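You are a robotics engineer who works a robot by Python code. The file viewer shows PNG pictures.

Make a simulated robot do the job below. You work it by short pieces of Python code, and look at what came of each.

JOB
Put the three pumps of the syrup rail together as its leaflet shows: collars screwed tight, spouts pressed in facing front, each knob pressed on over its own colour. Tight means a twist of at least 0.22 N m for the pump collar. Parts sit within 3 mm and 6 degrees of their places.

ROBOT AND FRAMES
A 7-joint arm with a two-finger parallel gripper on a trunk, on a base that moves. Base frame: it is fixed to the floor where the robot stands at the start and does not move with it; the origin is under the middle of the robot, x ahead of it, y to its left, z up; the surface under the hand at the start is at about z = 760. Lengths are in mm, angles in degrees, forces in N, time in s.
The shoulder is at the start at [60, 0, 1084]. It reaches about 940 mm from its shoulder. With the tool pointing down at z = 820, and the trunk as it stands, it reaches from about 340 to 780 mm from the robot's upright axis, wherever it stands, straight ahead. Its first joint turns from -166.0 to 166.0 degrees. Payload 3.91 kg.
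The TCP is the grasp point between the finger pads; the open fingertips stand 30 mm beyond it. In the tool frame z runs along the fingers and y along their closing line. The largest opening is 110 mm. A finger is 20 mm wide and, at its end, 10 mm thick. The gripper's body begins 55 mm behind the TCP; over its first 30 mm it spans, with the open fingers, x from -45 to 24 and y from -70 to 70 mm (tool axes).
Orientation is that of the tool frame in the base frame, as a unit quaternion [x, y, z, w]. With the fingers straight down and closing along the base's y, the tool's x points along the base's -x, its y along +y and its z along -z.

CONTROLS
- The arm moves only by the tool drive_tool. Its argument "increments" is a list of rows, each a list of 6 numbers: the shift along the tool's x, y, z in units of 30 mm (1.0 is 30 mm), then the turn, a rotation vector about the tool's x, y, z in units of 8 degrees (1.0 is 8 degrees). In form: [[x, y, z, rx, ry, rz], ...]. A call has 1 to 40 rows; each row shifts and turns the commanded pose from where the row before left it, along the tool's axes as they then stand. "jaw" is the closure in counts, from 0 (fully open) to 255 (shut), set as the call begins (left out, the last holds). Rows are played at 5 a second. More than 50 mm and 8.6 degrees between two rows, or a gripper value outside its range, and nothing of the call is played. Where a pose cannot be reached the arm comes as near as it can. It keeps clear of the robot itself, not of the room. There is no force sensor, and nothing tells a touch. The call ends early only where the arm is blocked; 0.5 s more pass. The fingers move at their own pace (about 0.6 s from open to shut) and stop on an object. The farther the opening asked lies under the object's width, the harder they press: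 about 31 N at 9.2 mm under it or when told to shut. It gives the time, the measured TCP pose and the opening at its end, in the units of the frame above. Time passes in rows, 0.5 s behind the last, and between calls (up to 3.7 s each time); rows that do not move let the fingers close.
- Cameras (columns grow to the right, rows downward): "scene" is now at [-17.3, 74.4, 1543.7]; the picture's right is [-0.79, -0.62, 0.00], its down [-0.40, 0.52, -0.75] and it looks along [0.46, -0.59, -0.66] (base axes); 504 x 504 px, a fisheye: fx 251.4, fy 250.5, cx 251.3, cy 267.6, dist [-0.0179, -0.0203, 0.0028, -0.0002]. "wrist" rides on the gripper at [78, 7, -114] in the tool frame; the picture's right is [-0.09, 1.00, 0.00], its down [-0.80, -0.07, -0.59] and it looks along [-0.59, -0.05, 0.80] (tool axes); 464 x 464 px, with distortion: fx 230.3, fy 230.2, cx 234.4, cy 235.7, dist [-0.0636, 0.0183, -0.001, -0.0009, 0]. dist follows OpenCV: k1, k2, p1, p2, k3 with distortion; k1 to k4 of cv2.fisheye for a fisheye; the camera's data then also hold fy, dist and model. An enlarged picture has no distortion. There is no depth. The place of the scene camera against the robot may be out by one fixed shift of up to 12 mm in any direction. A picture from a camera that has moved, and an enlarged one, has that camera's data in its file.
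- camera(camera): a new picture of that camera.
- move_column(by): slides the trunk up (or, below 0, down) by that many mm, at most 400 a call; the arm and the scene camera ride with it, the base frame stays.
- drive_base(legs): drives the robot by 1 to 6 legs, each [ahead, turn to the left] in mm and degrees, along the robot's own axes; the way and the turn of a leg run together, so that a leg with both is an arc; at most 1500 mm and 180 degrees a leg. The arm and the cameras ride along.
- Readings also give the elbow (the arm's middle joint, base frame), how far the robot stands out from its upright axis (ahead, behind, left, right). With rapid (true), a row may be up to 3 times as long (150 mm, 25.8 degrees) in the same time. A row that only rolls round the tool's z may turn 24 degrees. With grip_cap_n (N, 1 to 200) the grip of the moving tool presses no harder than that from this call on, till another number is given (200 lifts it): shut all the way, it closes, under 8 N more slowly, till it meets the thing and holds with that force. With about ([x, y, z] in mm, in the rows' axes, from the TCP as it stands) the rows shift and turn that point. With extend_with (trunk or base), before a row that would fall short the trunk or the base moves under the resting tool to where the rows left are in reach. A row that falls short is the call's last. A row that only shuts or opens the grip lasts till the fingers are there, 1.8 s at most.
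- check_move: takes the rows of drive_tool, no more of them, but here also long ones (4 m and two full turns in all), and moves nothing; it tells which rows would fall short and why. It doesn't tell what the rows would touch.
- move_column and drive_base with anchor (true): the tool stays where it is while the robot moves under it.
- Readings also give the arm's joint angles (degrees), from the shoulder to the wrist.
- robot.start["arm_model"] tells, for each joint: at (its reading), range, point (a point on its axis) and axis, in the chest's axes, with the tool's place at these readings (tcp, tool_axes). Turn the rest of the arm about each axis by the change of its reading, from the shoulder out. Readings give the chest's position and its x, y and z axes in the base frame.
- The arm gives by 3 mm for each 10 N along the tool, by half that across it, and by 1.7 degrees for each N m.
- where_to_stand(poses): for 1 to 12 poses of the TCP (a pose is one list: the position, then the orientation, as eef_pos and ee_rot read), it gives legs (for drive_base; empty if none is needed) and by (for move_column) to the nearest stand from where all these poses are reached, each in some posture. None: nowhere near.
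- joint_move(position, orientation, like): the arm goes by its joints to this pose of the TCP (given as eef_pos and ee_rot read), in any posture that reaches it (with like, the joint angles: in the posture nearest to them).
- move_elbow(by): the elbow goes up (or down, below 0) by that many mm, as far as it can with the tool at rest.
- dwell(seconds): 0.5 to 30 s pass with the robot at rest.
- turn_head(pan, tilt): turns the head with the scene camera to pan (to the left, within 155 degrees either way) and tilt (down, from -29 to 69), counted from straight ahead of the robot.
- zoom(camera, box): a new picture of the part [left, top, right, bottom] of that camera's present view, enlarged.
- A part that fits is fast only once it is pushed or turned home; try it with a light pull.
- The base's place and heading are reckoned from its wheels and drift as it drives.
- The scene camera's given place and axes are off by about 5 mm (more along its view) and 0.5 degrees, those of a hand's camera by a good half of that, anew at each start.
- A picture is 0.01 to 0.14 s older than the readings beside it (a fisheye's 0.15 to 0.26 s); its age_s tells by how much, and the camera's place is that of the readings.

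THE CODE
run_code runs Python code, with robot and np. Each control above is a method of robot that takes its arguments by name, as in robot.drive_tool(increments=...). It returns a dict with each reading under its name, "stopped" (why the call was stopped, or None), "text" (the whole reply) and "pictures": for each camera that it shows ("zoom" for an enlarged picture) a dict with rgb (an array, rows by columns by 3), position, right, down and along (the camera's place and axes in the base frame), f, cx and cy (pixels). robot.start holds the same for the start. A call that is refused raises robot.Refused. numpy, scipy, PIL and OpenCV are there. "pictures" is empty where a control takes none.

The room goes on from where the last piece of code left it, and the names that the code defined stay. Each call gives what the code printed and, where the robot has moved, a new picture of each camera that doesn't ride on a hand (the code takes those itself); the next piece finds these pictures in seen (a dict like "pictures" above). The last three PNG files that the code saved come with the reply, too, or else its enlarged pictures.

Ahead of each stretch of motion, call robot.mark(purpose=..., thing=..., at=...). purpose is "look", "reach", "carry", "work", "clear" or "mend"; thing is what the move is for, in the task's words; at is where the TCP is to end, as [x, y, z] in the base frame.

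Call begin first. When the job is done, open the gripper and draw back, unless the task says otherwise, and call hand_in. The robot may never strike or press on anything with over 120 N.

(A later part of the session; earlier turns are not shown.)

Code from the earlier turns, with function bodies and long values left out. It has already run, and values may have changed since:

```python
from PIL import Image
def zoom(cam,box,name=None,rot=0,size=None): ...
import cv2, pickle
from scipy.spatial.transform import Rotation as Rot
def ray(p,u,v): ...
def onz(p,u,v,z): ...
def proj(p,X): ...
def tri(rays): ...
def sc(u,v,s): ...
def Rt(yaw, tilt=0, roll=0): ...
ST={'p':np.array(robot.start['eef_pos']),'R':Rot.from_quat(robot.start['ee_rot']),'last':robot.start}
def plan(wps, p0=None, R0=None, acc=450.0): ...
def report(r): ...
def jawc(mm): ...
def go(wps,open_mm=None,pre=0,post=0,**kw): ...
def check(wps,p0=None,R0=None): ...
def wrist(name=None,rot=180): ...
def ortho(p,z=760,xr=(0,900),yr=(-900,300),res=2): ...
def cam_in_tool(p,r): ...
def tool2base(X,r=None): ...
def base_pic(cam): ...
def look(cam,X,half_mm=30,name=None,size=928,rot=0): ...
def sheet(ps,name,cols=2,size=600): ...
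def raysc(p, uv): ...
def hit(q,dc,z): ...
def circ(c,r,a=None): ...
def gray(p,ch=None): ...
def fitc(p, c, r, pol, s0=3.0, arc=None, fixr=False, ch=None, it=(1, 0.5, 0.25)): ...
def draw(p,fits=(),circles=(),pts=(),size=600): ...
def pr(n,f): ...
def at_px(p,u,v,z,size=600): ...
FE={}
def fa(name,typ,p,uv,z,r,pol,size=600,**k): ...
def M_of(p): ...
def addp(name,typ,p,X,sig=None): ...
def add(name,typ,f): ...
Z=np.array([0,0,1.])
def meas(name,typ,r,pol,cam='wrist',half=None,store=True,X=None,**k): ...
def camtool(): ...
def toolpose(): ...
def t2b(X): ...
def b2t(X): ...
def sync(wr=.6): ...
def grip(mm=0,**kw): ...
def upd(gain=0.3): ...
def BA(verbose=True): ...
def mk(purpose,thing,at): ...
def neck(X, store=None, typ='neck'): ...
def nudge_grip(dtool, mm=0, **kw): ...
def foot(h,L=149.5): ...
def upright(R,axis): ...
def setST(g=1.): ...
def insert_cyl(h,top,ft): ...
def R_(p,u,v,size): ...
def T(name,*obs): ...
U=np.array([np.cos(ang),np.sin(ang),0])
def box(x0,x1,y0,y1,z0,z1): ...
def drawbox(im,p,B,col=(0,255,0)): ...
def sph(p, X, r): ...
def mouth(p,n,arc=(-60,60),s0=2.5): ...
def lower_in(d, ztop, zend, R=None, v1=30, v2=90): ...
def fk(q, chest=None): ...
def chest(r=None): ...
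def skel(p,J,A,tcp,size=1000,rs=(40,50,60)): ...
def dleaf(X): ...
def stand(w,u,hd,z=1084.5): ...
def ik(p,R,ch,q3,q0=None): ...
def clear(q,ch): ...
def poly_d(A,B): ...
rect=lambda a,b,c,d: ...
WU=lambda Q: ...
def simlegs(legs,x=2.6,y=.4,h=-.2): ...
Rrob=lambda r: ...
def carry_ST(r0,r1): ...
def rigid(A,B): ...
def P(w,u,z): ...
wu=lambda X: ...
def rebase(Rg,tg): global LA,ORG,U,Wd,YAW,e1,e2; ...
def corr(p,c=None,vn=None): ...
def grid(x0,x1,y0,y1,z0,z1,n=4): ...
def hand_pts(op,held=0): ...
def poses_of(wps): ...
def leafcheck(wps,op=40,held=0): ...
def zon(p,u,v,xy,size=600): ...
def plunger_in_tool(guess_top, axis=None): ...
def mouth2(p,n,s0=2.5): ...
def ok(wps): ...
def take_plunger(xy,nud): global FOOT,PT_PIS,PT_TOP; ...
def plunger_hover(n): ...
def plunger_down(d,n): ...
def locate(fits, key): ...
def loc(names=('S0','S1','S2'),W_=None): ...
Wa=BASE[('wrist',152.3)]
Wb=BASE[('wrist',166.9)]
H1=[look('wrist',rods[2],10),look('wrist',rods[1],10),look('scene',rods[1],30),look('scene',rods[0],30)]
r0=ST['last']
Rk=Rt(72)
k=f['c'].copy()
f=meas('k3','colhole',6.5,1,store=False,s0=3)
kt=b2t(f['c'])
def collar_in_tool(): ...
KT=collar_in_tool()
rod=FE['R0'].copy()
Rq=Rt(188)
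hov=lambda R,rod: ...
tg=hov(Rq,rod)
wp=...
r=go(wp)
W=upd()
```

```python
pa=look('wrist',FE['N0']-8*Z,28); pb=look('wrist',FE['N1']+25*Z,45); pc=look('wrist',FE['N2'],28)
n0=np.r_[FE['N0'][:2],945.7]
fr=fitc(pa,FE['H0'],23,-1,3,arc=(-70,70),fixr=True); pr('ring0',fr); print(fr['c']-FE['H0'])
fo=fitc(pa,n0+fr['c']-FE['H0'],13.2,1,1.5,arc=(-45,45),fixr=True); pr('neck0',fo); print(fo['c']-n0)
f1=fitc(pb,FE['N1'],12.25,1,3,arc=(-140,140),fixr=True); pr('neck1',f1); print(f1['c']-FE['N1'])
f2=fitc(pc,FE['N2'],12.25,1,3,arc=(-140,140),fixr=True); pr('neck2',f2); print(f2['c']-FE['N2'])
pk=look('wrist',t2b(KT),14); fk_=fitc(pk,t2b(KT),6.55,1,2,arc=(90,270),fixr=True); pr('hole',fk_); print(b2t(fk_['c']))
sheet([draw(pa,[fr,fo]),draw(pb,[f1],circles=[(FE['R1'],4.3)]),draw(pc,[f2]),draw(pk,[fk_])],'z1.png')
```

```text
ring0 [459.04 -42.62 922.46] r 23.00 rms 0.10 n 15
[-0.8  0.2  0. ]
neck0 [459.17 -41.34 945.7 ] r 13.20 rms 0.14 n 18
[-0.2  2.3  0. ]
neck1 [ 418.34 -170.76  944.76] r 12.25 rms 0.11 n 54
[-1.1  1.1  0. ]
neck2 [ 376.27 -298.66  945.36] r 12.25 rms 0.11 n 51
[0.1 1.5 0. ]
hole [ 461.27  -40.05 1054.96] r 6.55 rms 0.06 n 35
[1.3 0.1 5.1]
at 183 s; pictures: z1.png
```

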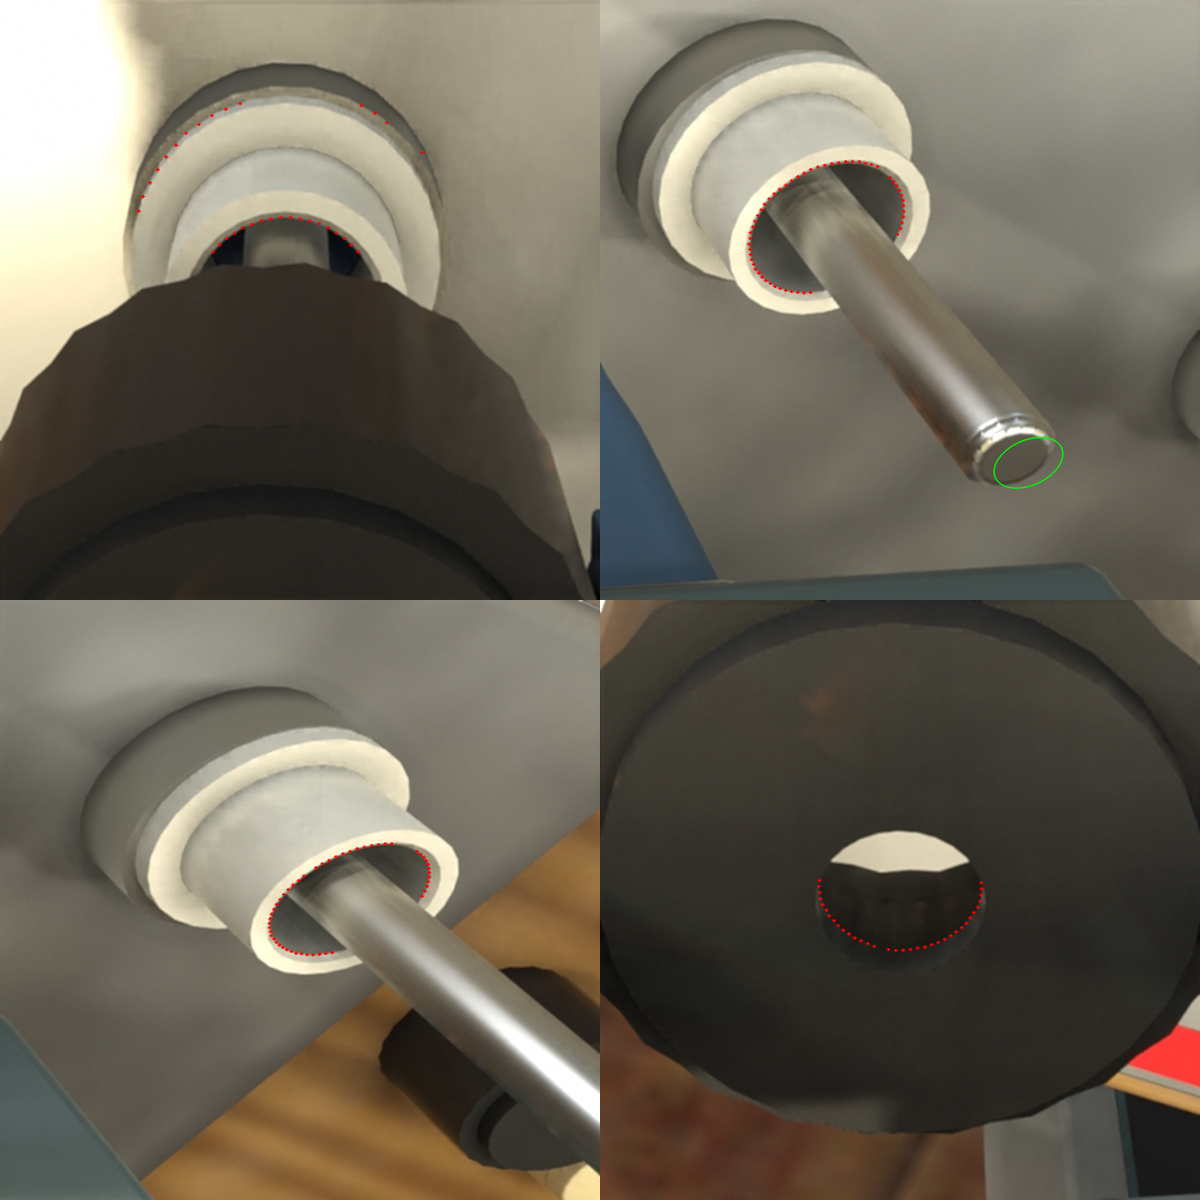

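```python
rodv=n0+[.6,2.4,0]; d=rodv-t2b(KT); d[2]=0; print(d,t2b(KT))
ST['p'][2]=toolpose()[0][2]
p0=ST['p'].copy()
r=go([(p0+d-12*Z,None,50,3),(p0+d-36*Z,None,70),(p0+d-53*Z,None,30)]); W=upd(0)
pk=look('wrist',t2b(KT),30); ps=look('scene',rod,30); sheet([pk,ps],'z1.png',2,700)
```

```text
[ 0.8 -1.1  0. ] [ 459.2  -40.1 1055. ]
t 184.7 pos [ 458.9  -43.2 1007.1] err [-1.5  0.8 -0. ] roterr [-0.14  0.04  0.08] open 57.5 stop None q [-9.2, 47.4, 52.6, 104.6, -47.1, 53.1, -123.2]
  cam err [ 0.   1.5 -1.3] [-0.27  0.08  0.21]
at 185 s; pictures: scene, z1.png
```

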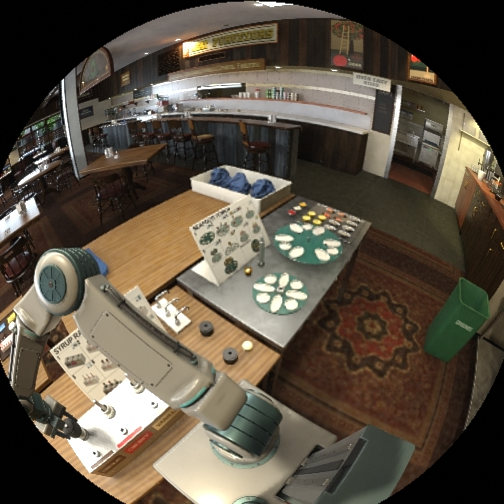

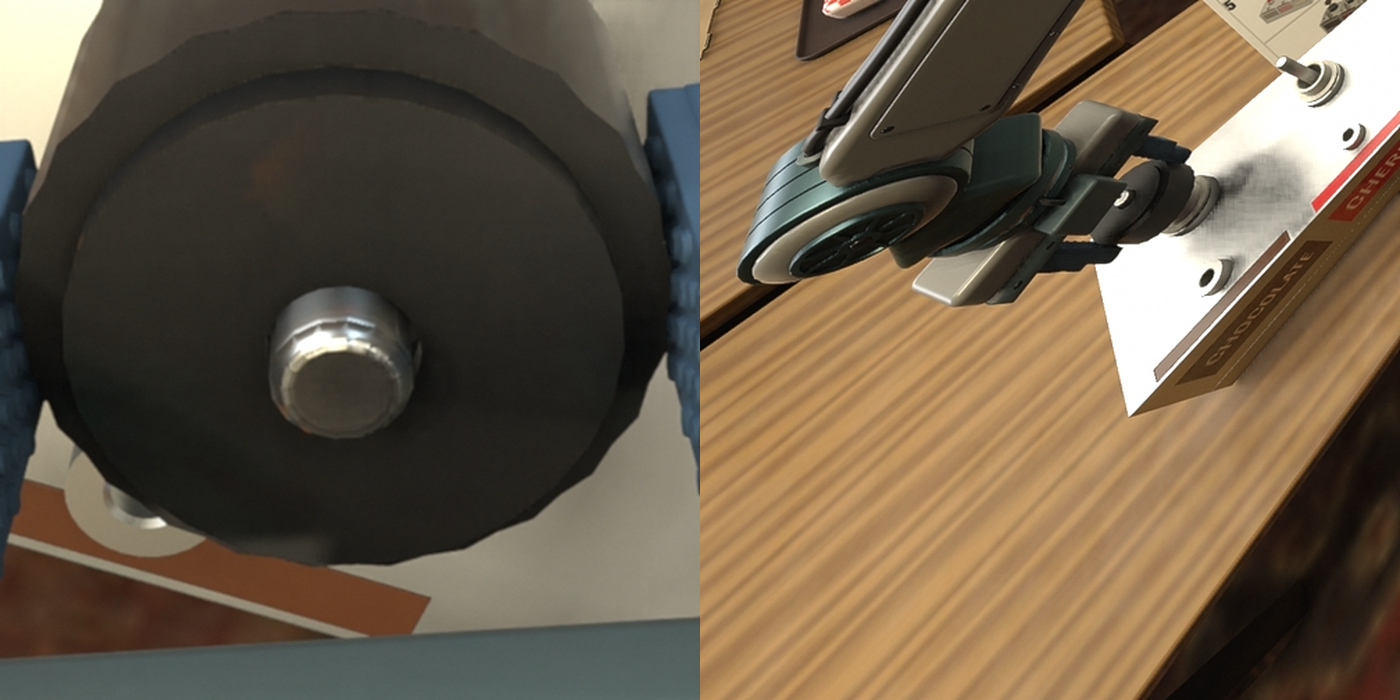

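```python
Image.fromarray(W['rgb']).resize((928,928),Image.LANCZOS).save('w.png')
pa=look('wrist',FE['S0'],16); pb=look('wrist',FE['N1']-5*Z,30)
fs=fitc(pa,FE['S0'],12,-1,3,arc=(130,250)); pr('S0 outer',fs); print(fs['c']-FE['S0'])
f1=fitc(pb,FE['N1'],12.25,1,3,arc=(-140,140),fixr=True); pr('neck1',f1); print(f1['c']-FE['N1'])
fr=fitc(pb,FE['H1']-14.3*Z,23,1,3,arc=(-80,80),fixr=True); pr('ring1 base',fr); print(fr['c']-FE['H1'])
print('collar axis - H0',t2b(KT+[0,0,39])-FE['H0'])
sheet([draw(pa,[fs]),draw(pb,[f1,fr])],'z1.png')
```

```text
S0 outer [382.71 -16.67 926.57] r 11.94 rms 0.02 n 21
[0.7 0.6 0. ]
neck1 [ 418.92 -170.99  944.76] r 12.25 rms 0.05 n 50
[-0.5  0.8  0. ]
ring1 base [ 417.96 -170.05  908.16] r 23.00 rms 0.07 n 32
[  0.1   0.9 -14.3]
collar axis - H0 [-0.4  0.1 39.2]
at 185 s; pictures: w.png, z1.png
```

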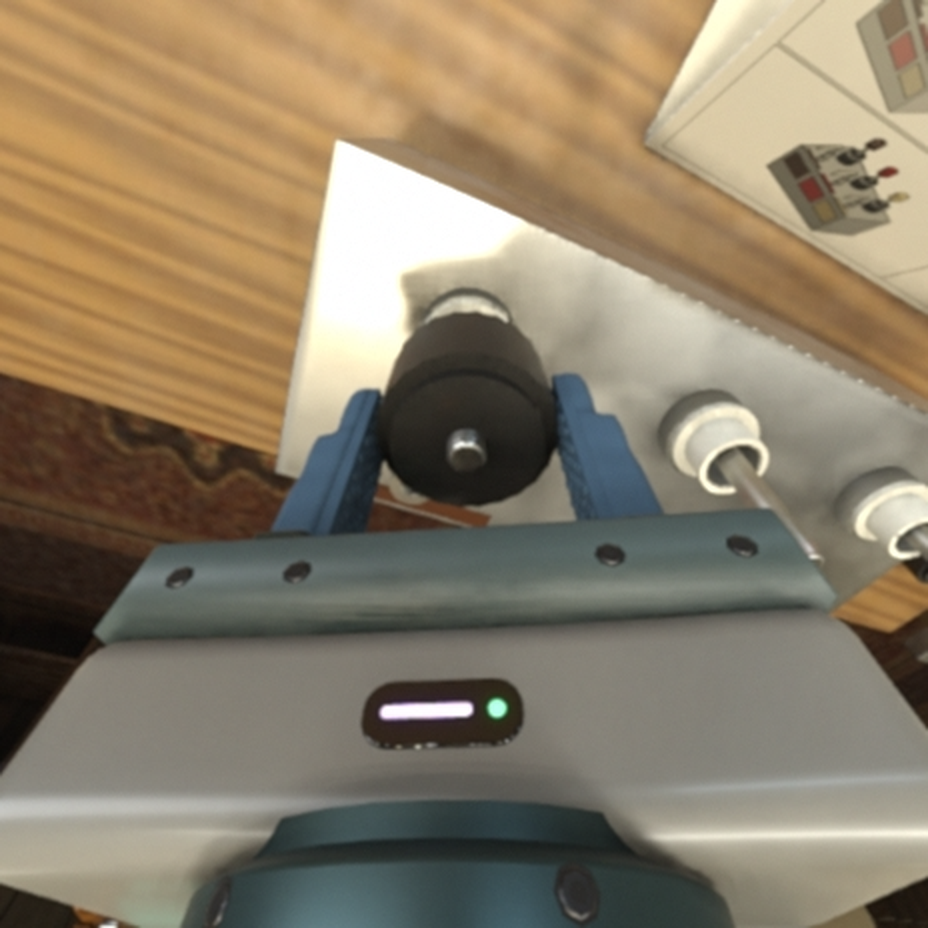

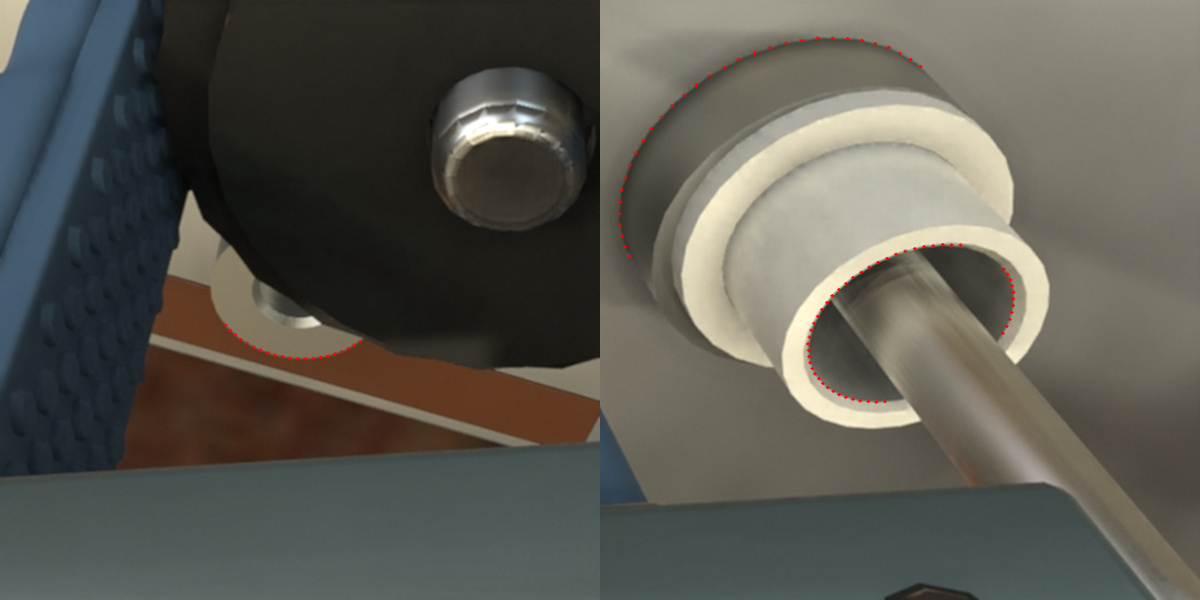

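```python
p0=ST['p'].copy()+[.7,.6,0]; p0[2]=1006.6; ST['p'][2]=1006.6
r=go([(np.r_[p0[:2],995],None,50,3),(np.r_[p0[:2],975],None,60),(np.r_[p0[:2],963.5],None,20)]); W=upd(0)
ps=look('scene',FE['H0'],30); pk=look('wrist',t2b(KT),45); sheet([pk,ps],'z1.png',2,700)
```

```text
t 186.5 pos [459.4 -43.1 967.2] err [-1.7  0.3  3.7] roterr [-0.04  0.27  0.21] open 57.5 stop None q [-11.4, 51.1, 49.0, 104.8, -50.5, 49.4, -121.2]
  cam err [-0.7  0.8  2.5] [-0.09  0.32  0.23]
at 187 s; pictures: scene, z1.png
```

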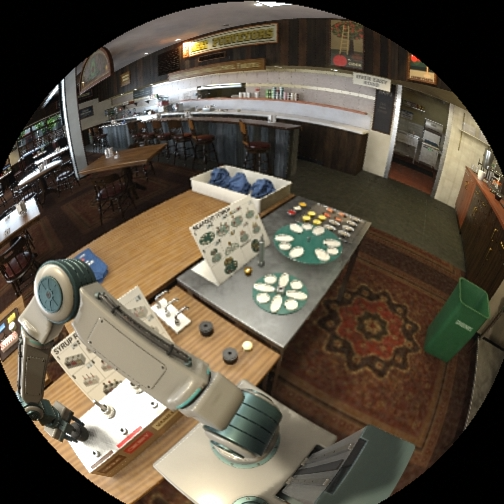

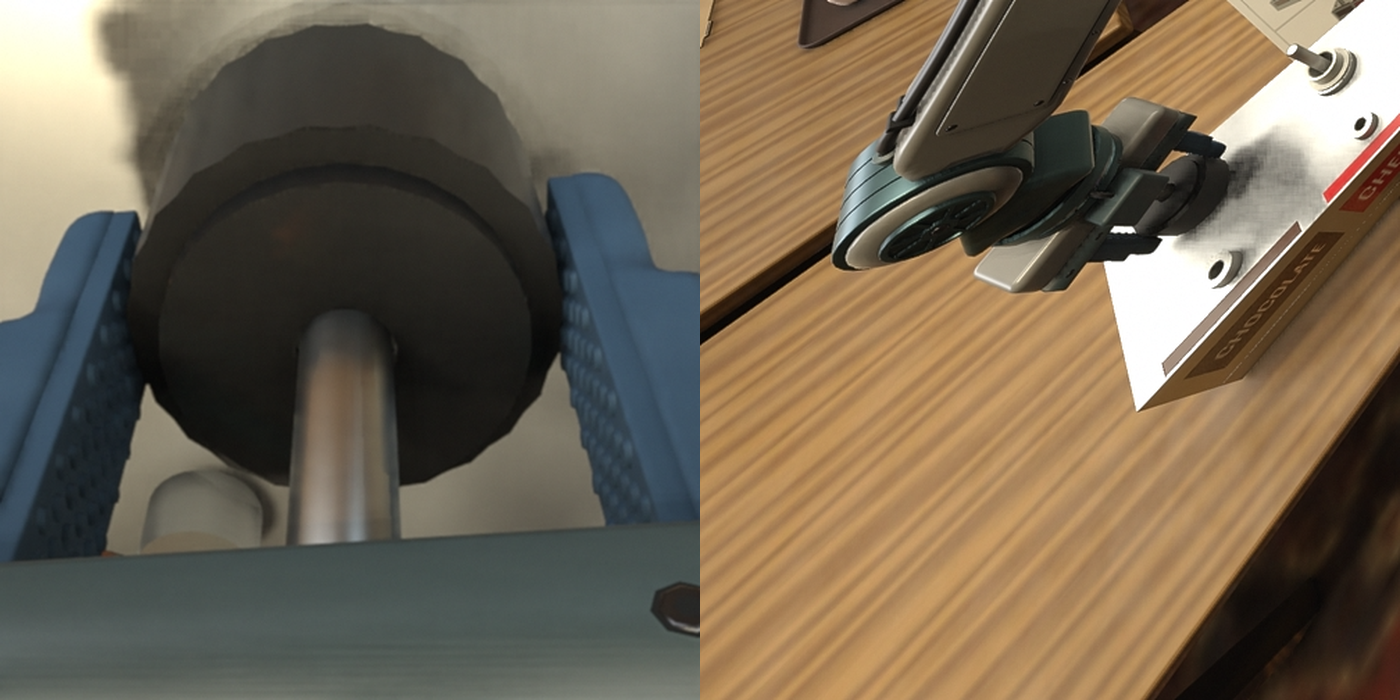

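```python
def prof(total,vmax=22):
    s=np.sign(total); t=abs(total); n=int(np.ceil(t/vmax+1.0)); w=np.ones(n); 
    if n>=4: w[0]=w[-1]=.35; w[1]=w[-2]=.8
    w=w/w.sum()*t
    while w.max()>23.5: n+=1; w=np.ones(n); w[0]=w[-1]=.35; w[1]=w[-2]=.8; w=w/w.sum()*t
    return s*w
def twist(angles,about,pre=0,**kw):
    rows=[[0.]*6]*pre+[[0.,0.,0.,0.,0.,float(a/8)] for a in angles]
    r=robot.drive_tool(increments=rows,about=[float(x) for x in about],**kw)
    c=ST['p']+ST['R'].apply(about); ST['R']=ST['R']*Rot.from_euler('z',float(np.sum(angles)),degrees=True); ST['p']=c-ST['R'].apply(about)
    report(r)
    if r['stopped']: print(r['text'])
    return r
mk('work','pump collar',FE['H0']+35*Z)
ax=np.array([KT[0],KT[1],0.])
r=twist(prof(180),ax); W=upd(0); print(r['text'])
loc(); print(toolpose()[0])
ps=look('scene',FE['H0'],30); pk=look('wrist',t2b(KT),45); sheet([pk,ps],'z1.png',2,700)
```

```text
t 188.9 pos [459.7 -42.2 964.2] err [0.2 1.1 0.7] roterr [-0.01 -0.18 -0.03] open 57.5 stop None q [-41.3, 39.3, 7.0, 105.4, -7.7, 35.5, 26.0]
  cam err [1.4 0.4 3. ] [ 0.13 -0.32  0.15]
time: 188.9
eef_pos: [459.7, -42.2, 964.2]
ee_rot: [-0.069, 0.998, 0.0, 0.001]
opening: 57.5
joint angles: [-41.3, 39.3, 7.0, 105.4, -7.7, 35.5, 26.0]
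elbow: [263.7, -168.8, 1433.8]
joints allow a turn about the tool's z of: [200.0, -240.0]
trunk travel left (down, up): [-607.0, 3.0]
robot x, y, heading: [-44.7, -258.5, -19.0]
stands out: [464.0, 252.0, 427.0, 258.0]
chest position: [-43.2, -256.9, 1161.9]
chest axes: [[0.9461, -0.324, -0.0001], [0.324, 0.9461, -0.0003], [0.0002, 0.0002, 1.0]]
head pan, tilt: [-52.0, 41.0]
  S0 off [1.9 0.7] rms 0.02 n 70;
loc [-0.45, -1.99, -0.47, 0.03, -0.0, -0.01] res mm [0.02]
[459.  -43.5 965.7]
at 189 s; pictures: scene, z1.png
```

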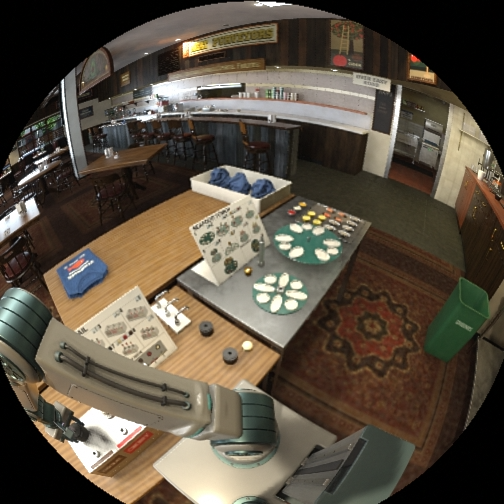

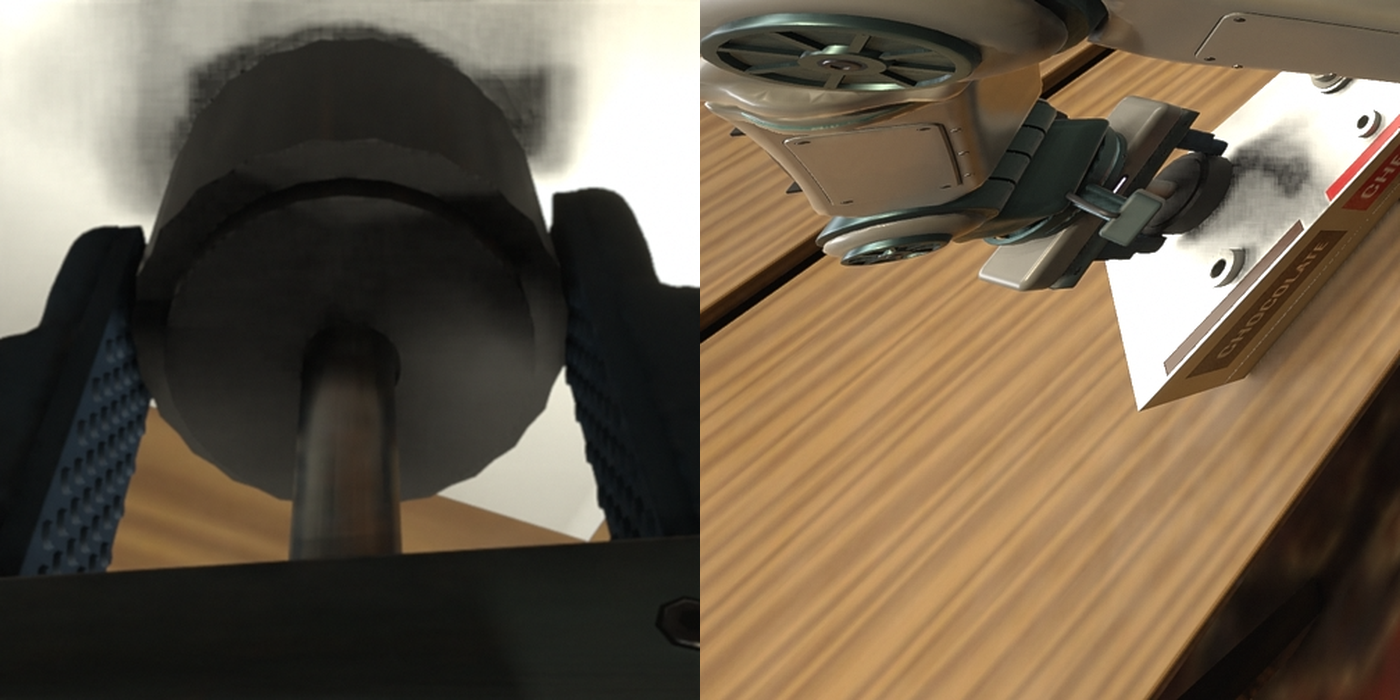

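```python
def collar_pic():
    p=robot.zoom(camera='wrist',box=[180,145,290,255])['pictures']['zoom']; p['cam']='wrist'; p['t']=ST['last']['time']; return p
def screw(total,dz,about,pre=0,**kw):
    # first row carries the small advance, the rest are pure rolls
    a=prof(total); first=np.sign(total)*min(abs(a[0]),8.); a[1:]+= (a[0]-first)/(len(a)-1); a[0]=first
    rows=[[0.]*6]*pre+[[0.,0.,float(dz/30) if i==0 else 0.,0.,0.,float(x/8)] for i,x in enumerate(a)]
    r=robot.drive_tool(increments=rows,about=[float(x) for x in about],**kw)
    c=ST['p']+ST['R'].apply(np.array(about)+[0,0,dz]); ST['R']=ST['R']*Rot.from_euler('z',float(np.sum(a)),degrees=True); ST['p']=c-ST['R'].apply(about)
    report(r)
    if r['stopped']: print(r['text'])
    print('  turn left',r.get("joints allow a turn about the tool's z of"))
    return r
c0=collar_pic()
r=screw(175,1.5,ax,grip_cap_n=14); W=upd(0); c1=collar_pic()
sheet([c0,c1,look('scene',FE['H0'],30)],'z1.png',3,600)
```

```text
t 191.2 pos [459.  -42.3 964.9] err [-2.   1.   2.9] roterr [-0.14  0.03 -0.08] open 57.6 stop None q [-73.4, 45.5, -36.2, 105.0, 38.5, 42.6, 164.2]
  turn left [30.0, -360.0]
  cam err [-0.7  0.1  2.2] [-0.13  0.1  -0.05]
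at 191 s; pictures: scene, z1.png
```

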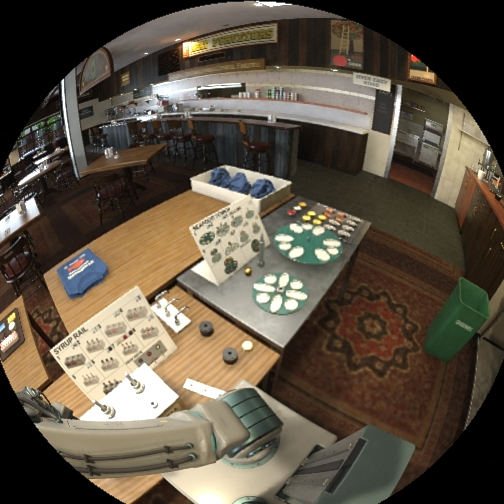

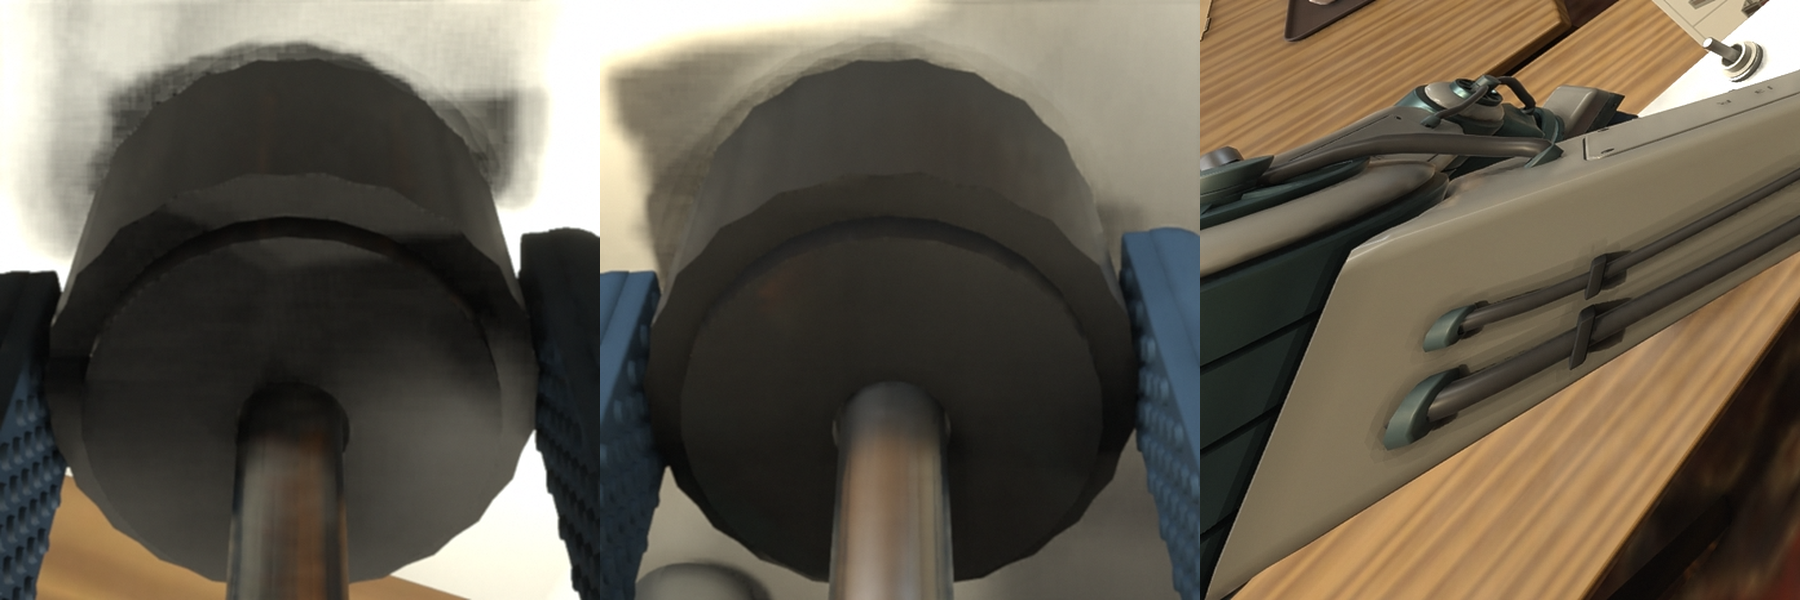

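```python
def lm_dir(p):
    # apparent place of the neighbour's neck, for height changes
    f=fitc(p,FE['N1'],12.25,1,3,arc=(-140,140),fixr=True); q=corr(p); d=M_of(q).T@(f['c']-q['position']); return f,d/np.linalg.norm(d)
Wp=W; pa=look('wrist',FE['N1'],25); pr('n1',lm_dir(pa)[0])
r=go([(ST['p']+5.5*Z,None,15)]); W=upd(0); c2=collar_pic()
pb=robot.zoom(camera='wrist',box=[330,180,440,290])['pictures']['zoom']
a=cv2.resize(Wp['rgb'],None,fx=2,fy=2,interpolation=cv2.INTER_CUBIC); b=cv2.resize(W['rgb'],None,fx=2,fy=2,interpolation=cv2.INTER_CUBIC)
Image.fromarray(np.dstack([a.mean(2),b.mean(2),b.mean(2)]).astype(np.uint8)).save('z1.png')
```

```text
n1 [ 419.59 -171.54  944.76] r 12.25 rms 0.39 n 39
t 191.7 pos [459.  -42.3 964.9] err [-2.   1.  -2.6] roterr [-0.14  0.03  0.03] open 57.6 stop None q [-74.4, 45.9, -37.7, 105.2, 40.0, 43.1, 162.9]
  cam err [-0.7  0.1 -3.2] [-0.16  0.1   0.02]
at 192 s; pictures: scene, z1.png
```

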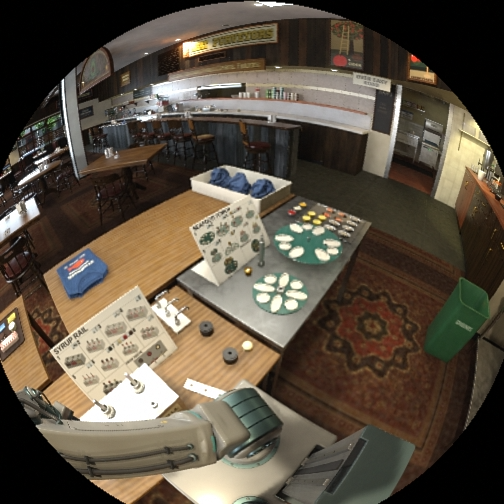

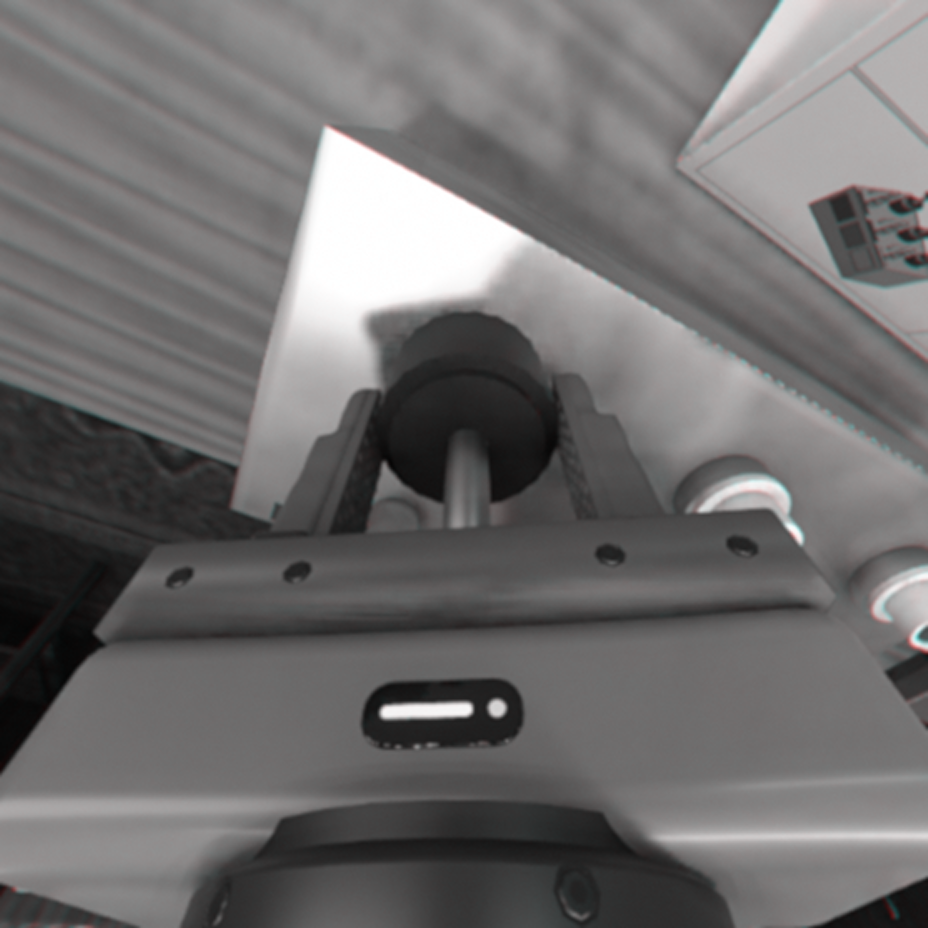

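```python
def collar_centre(ztop):
    # collar's top face rim and its place in the tool frame
    X=np.r_[t2b([0,0,0])[:2],ztop]; p=look('wrist',X,36)
    f=fitc(p,X,24,-1,2.5,arc=(-65,65),fixr=True); pr('rim',f); return p,f,b2t(f['c'])
r=screw(-340,-2.5,ax,pre=2,jaw=jawc(70)); W=upd(0.3)
p,f,kt=collar_centre(959.4); print(kt)
Image.fromarray(draw(p,[f],size=700)).save('z1.png')
```

```text
t 196.2 pos [461.2 -42.8 968.9] err [ 0.2  0.8 -1.1] roterr [-0.01 -0.07  0.18] open 69.7 stop None q [-14.4, 47.9, 44.0, 104.9, -45.3, 46.5, -109.8]
  turn left [360.0, -80.0]
  cam err [1.8 0.1 0.6] [ 0.03 -0.01  0.22]
rim [460.89 -42.81 959.4 ] r 24.00 rms 0.08 n 25
[-1.9 -0.4 11.2]
at 196 s; pictures: scene, z1.png
```

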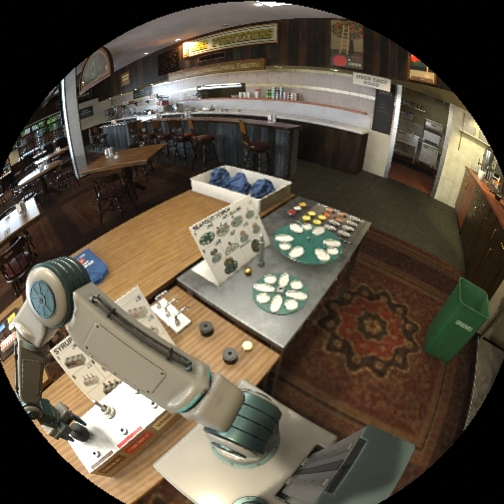

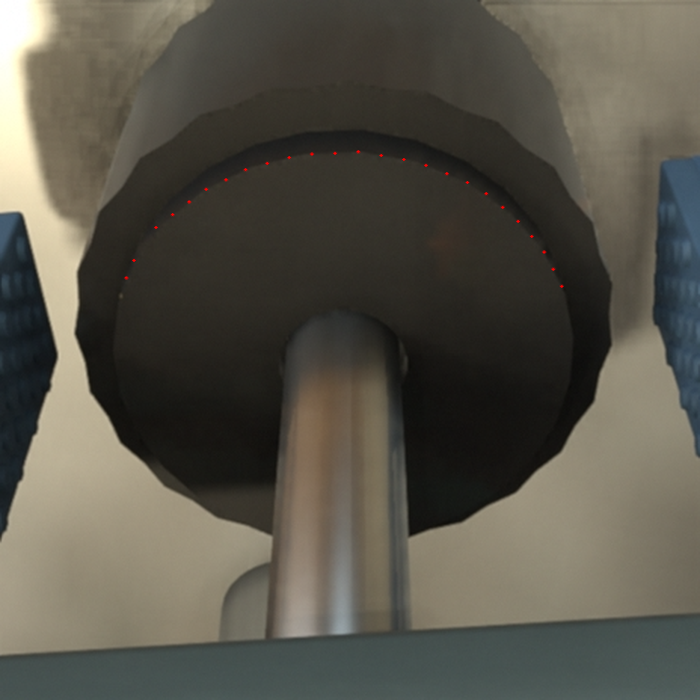

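```python
r=grip(0); W=upd(0); c0=collar_pic()
ax=np.array([-1.5,0,0.])
r=screw(175,1.5,ax); W=upd(0); c1=collar_pic()
sheet([c0,c1],'z1.png',2,700)
```

```text
t 197.4 pos [460.3 -42.8 970.5] err [-1.   0.6  0.6] roterr [-0.01 -0.06  0.23] open 55.1 stop None q [-14.4, 47.9, 44.0, 105.0, -45.3, 46.4, -109.8]
  cam err [ 0.7  0.7 -0.3] [-0.04 -0.09  0.22]
t 199.8 pos [457.8 -43.1 968.1] err [-0.5  0.1 -0.3] roterr [-0.02 -0.17 -0.29] open 54.6 stop None q [-45.2, 38.7, 2.0, 105.6, -2.4, 35.6, 32.1]
  turn left [190.0, -250.0]
  cam err [1.1 1.3 0.8] [-0.04 -0.37 -0.29]
at 200 s; pictures: scene, z1.png
```

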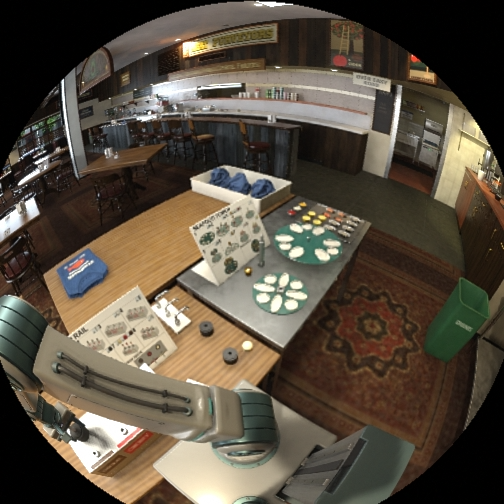

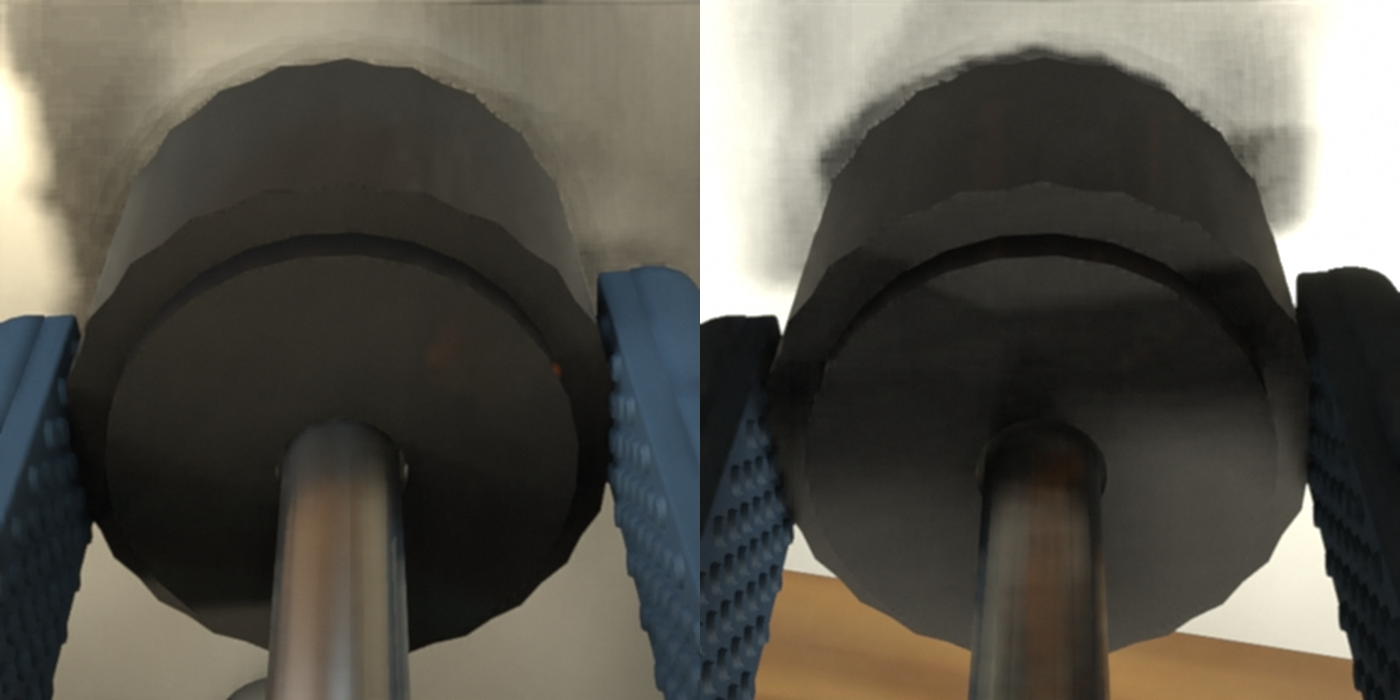

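```python
r=screw(170,1.5,ax); W=upd(0); c2=collar_pic()
sheet([c1,c2],'z1.png',2,700)
```

```text
t 201.9 pos [461.  -42.6 967. ] err [-0.3  0.4  0.1] roterr [ 0.09  0.06 -0.43] open 54.6 stop None q [-76.7, 47.2, -41.3, 104.9, 43.3, 45.1, 165.7]
  turn left [20.0, -360.0]
  cam err [0.6 0.1 1.1] [-0.02  0.05 -0.31]
at 202 s; pictures: scene, z1.png
```

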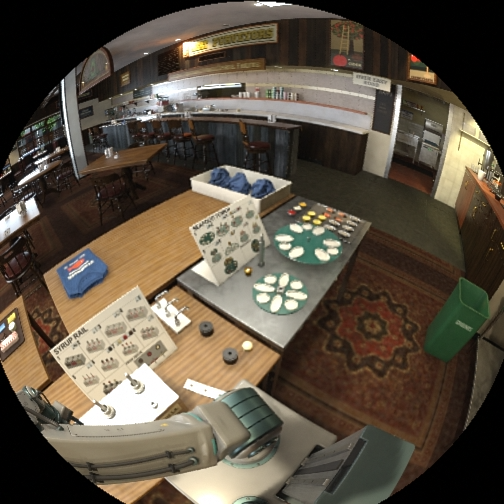

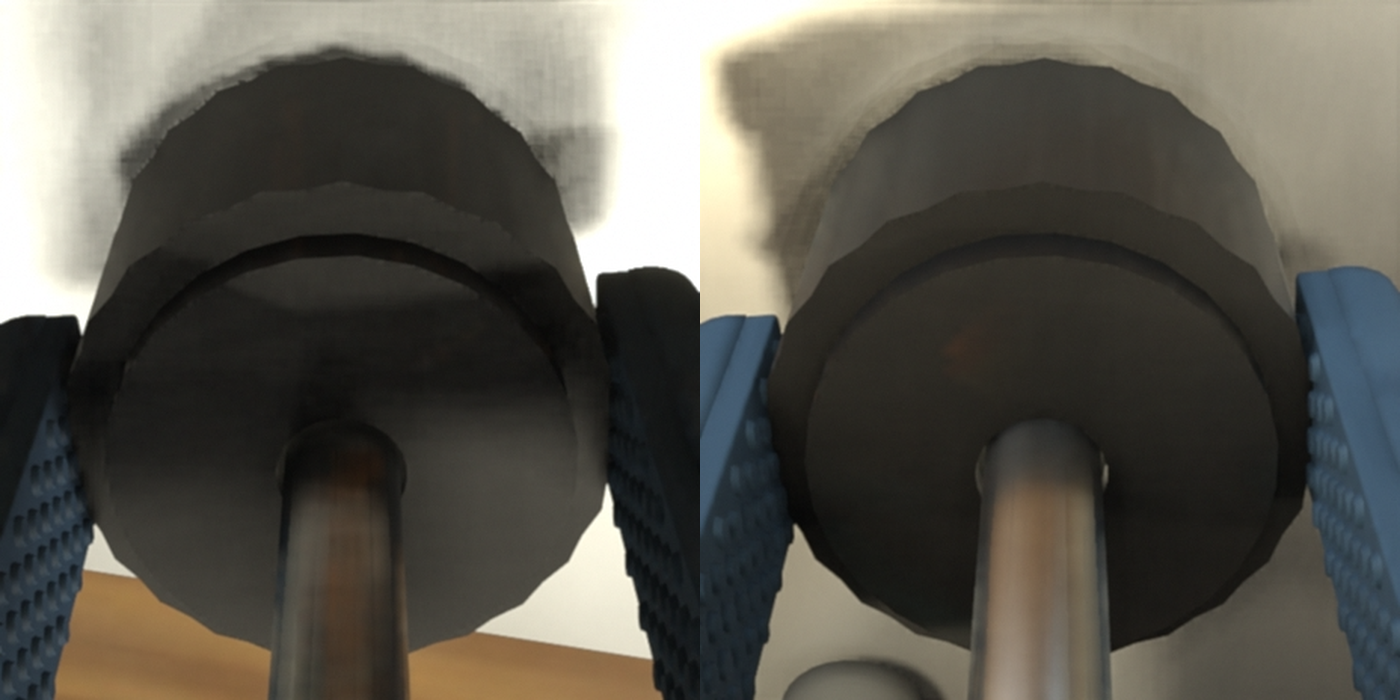

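```python
def stroke(back,fwd,ztop,rise=0,adv=None):
    global ax
    r=screw(-back,-rise,ax,pre=2,jaw=jawc(70)); W=upd(0.3)
    p,f,kt=collar_centre(ztop); print('collar in tool',kt); ax=np.array([.7*kt[0]+.3*ax[0],0,0.])
    r=grip(0); c0=collar_pic(); W=upd(0)
    r=screw(fwd,fwd/360*2.8 if adv is None else adv,ax); W=upd(0); c1=collar_pic()
    sheet([c0,c1],'z1.png',2,700); return r
r=stroke(375,375,956.7)
```

```text
t 206.8 pos [461.2 -42.6 966.5] err [ 0.   0.1 -0.4] roterr [-0.19 -0.33  0.32] open 69.7 stop None q [-12.0, 50.5, 48.2, 105.0, -50.5, 48.6, -136.2]
  turn left [360.0, -50.0]
  cam err [0.6 0.8 0.7] [-0.25 -0.31  0.35]
rim [459.82 -42.44 956.7 ] r 24.00 rms 0.11 n 22
collar in tool [-2.1 -0.4 10.9]
t 207.9 pos [459.9 -44.1 965.8] err [-1.4 -1.6 -1.2] roterr [-0.15 -0.12 -0.14] open 57.4 stop None q [-12.1, 50.4, 48.1, 105.1, -50.4, 48.5, -135.8]
  cam err [ 0.6  1.4 -0.6] [-0.12 -0.17 -0.14]
t 212.2 pos [459.8 -42.9 963.1] err [-1.6  0.1 -0.9] roterr [ 0.06 -0.08 -0.19] open 57.5 stop None q [-76.9, 47.6, -41.4, 105.2, 44.1, 44.5, 164.9]
  turn left [20.0, -360.0]
  cam err [-0.4  1.4 -1. ] [ 0.15 -0.12 -0.1 ]
at 212 s; pictures: scene, z1.png
```

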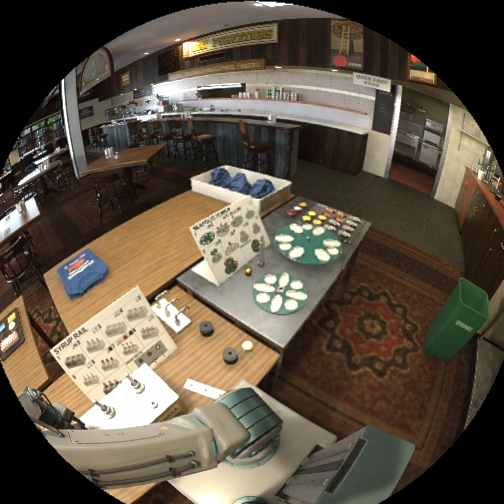

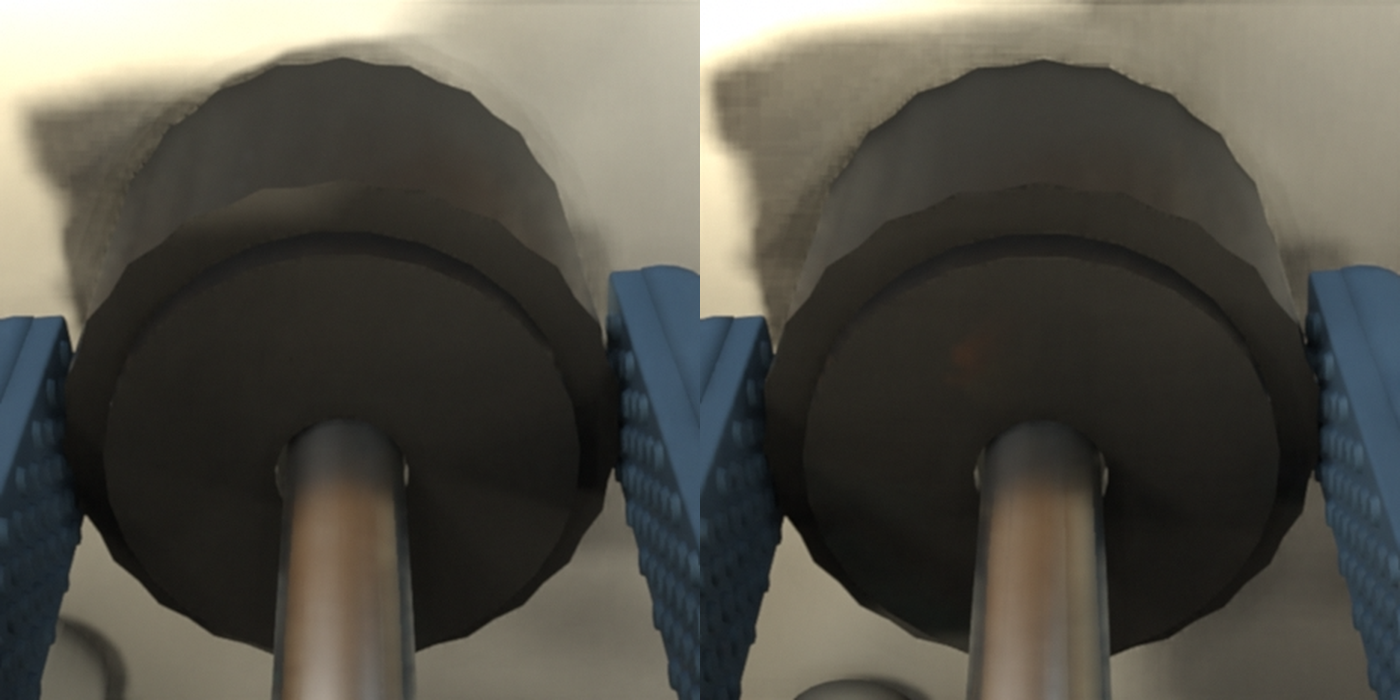

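```python
r=stroke(370,370,953.6,rise=3,adv=3)
```

```text
t 216.8 pos [460.6 -42.1 967.4] err [-0.8  0.6  0.4] roterr [-0.29 -0.02 -0.04] open 69.8 stop None q [-12.9, 49.8, 47.0, 104.9, -49.2, 48.1, -131.8]
  turn left [360.0, -50.0]
  cam err [0.8 1.9 0.8] [-0.3  -0.18 -0.01]
rim [460.58 -41.93 953.6 ] r 24.00 rms 0.13 n 25
collar in tool [-1.9  0.5 14.2]
t 218.0 pos [460.3 -42.4 966.4] err [-1.1 -0.1 -0.8] roterr [-0.2   0.01 -0.03] open 57.2 stop None q [-12.8, 49.9, 46.9, 105.0, -49.3, 48.0, -131.8]
  cam err [ 0.9 -0.2 -0.4] [-0.07 -0.13  0.07]
t 222.2 pos [459.8 -42.2 963.6] err [-1.6  0.4 -0.6] roterr [ 0.26 -0.04  0.05] open 53.3 stop None q [-76.7, 47.3, -41.1, 105.0, 43.5, 44.6, 165.0]
  turn left [20.0, -360.0]
  cam err [ 1.5 -0.3 -0.8] [ 0.23 -0.03  0.12]
at 222 s; pictures: scene, z1.png
```

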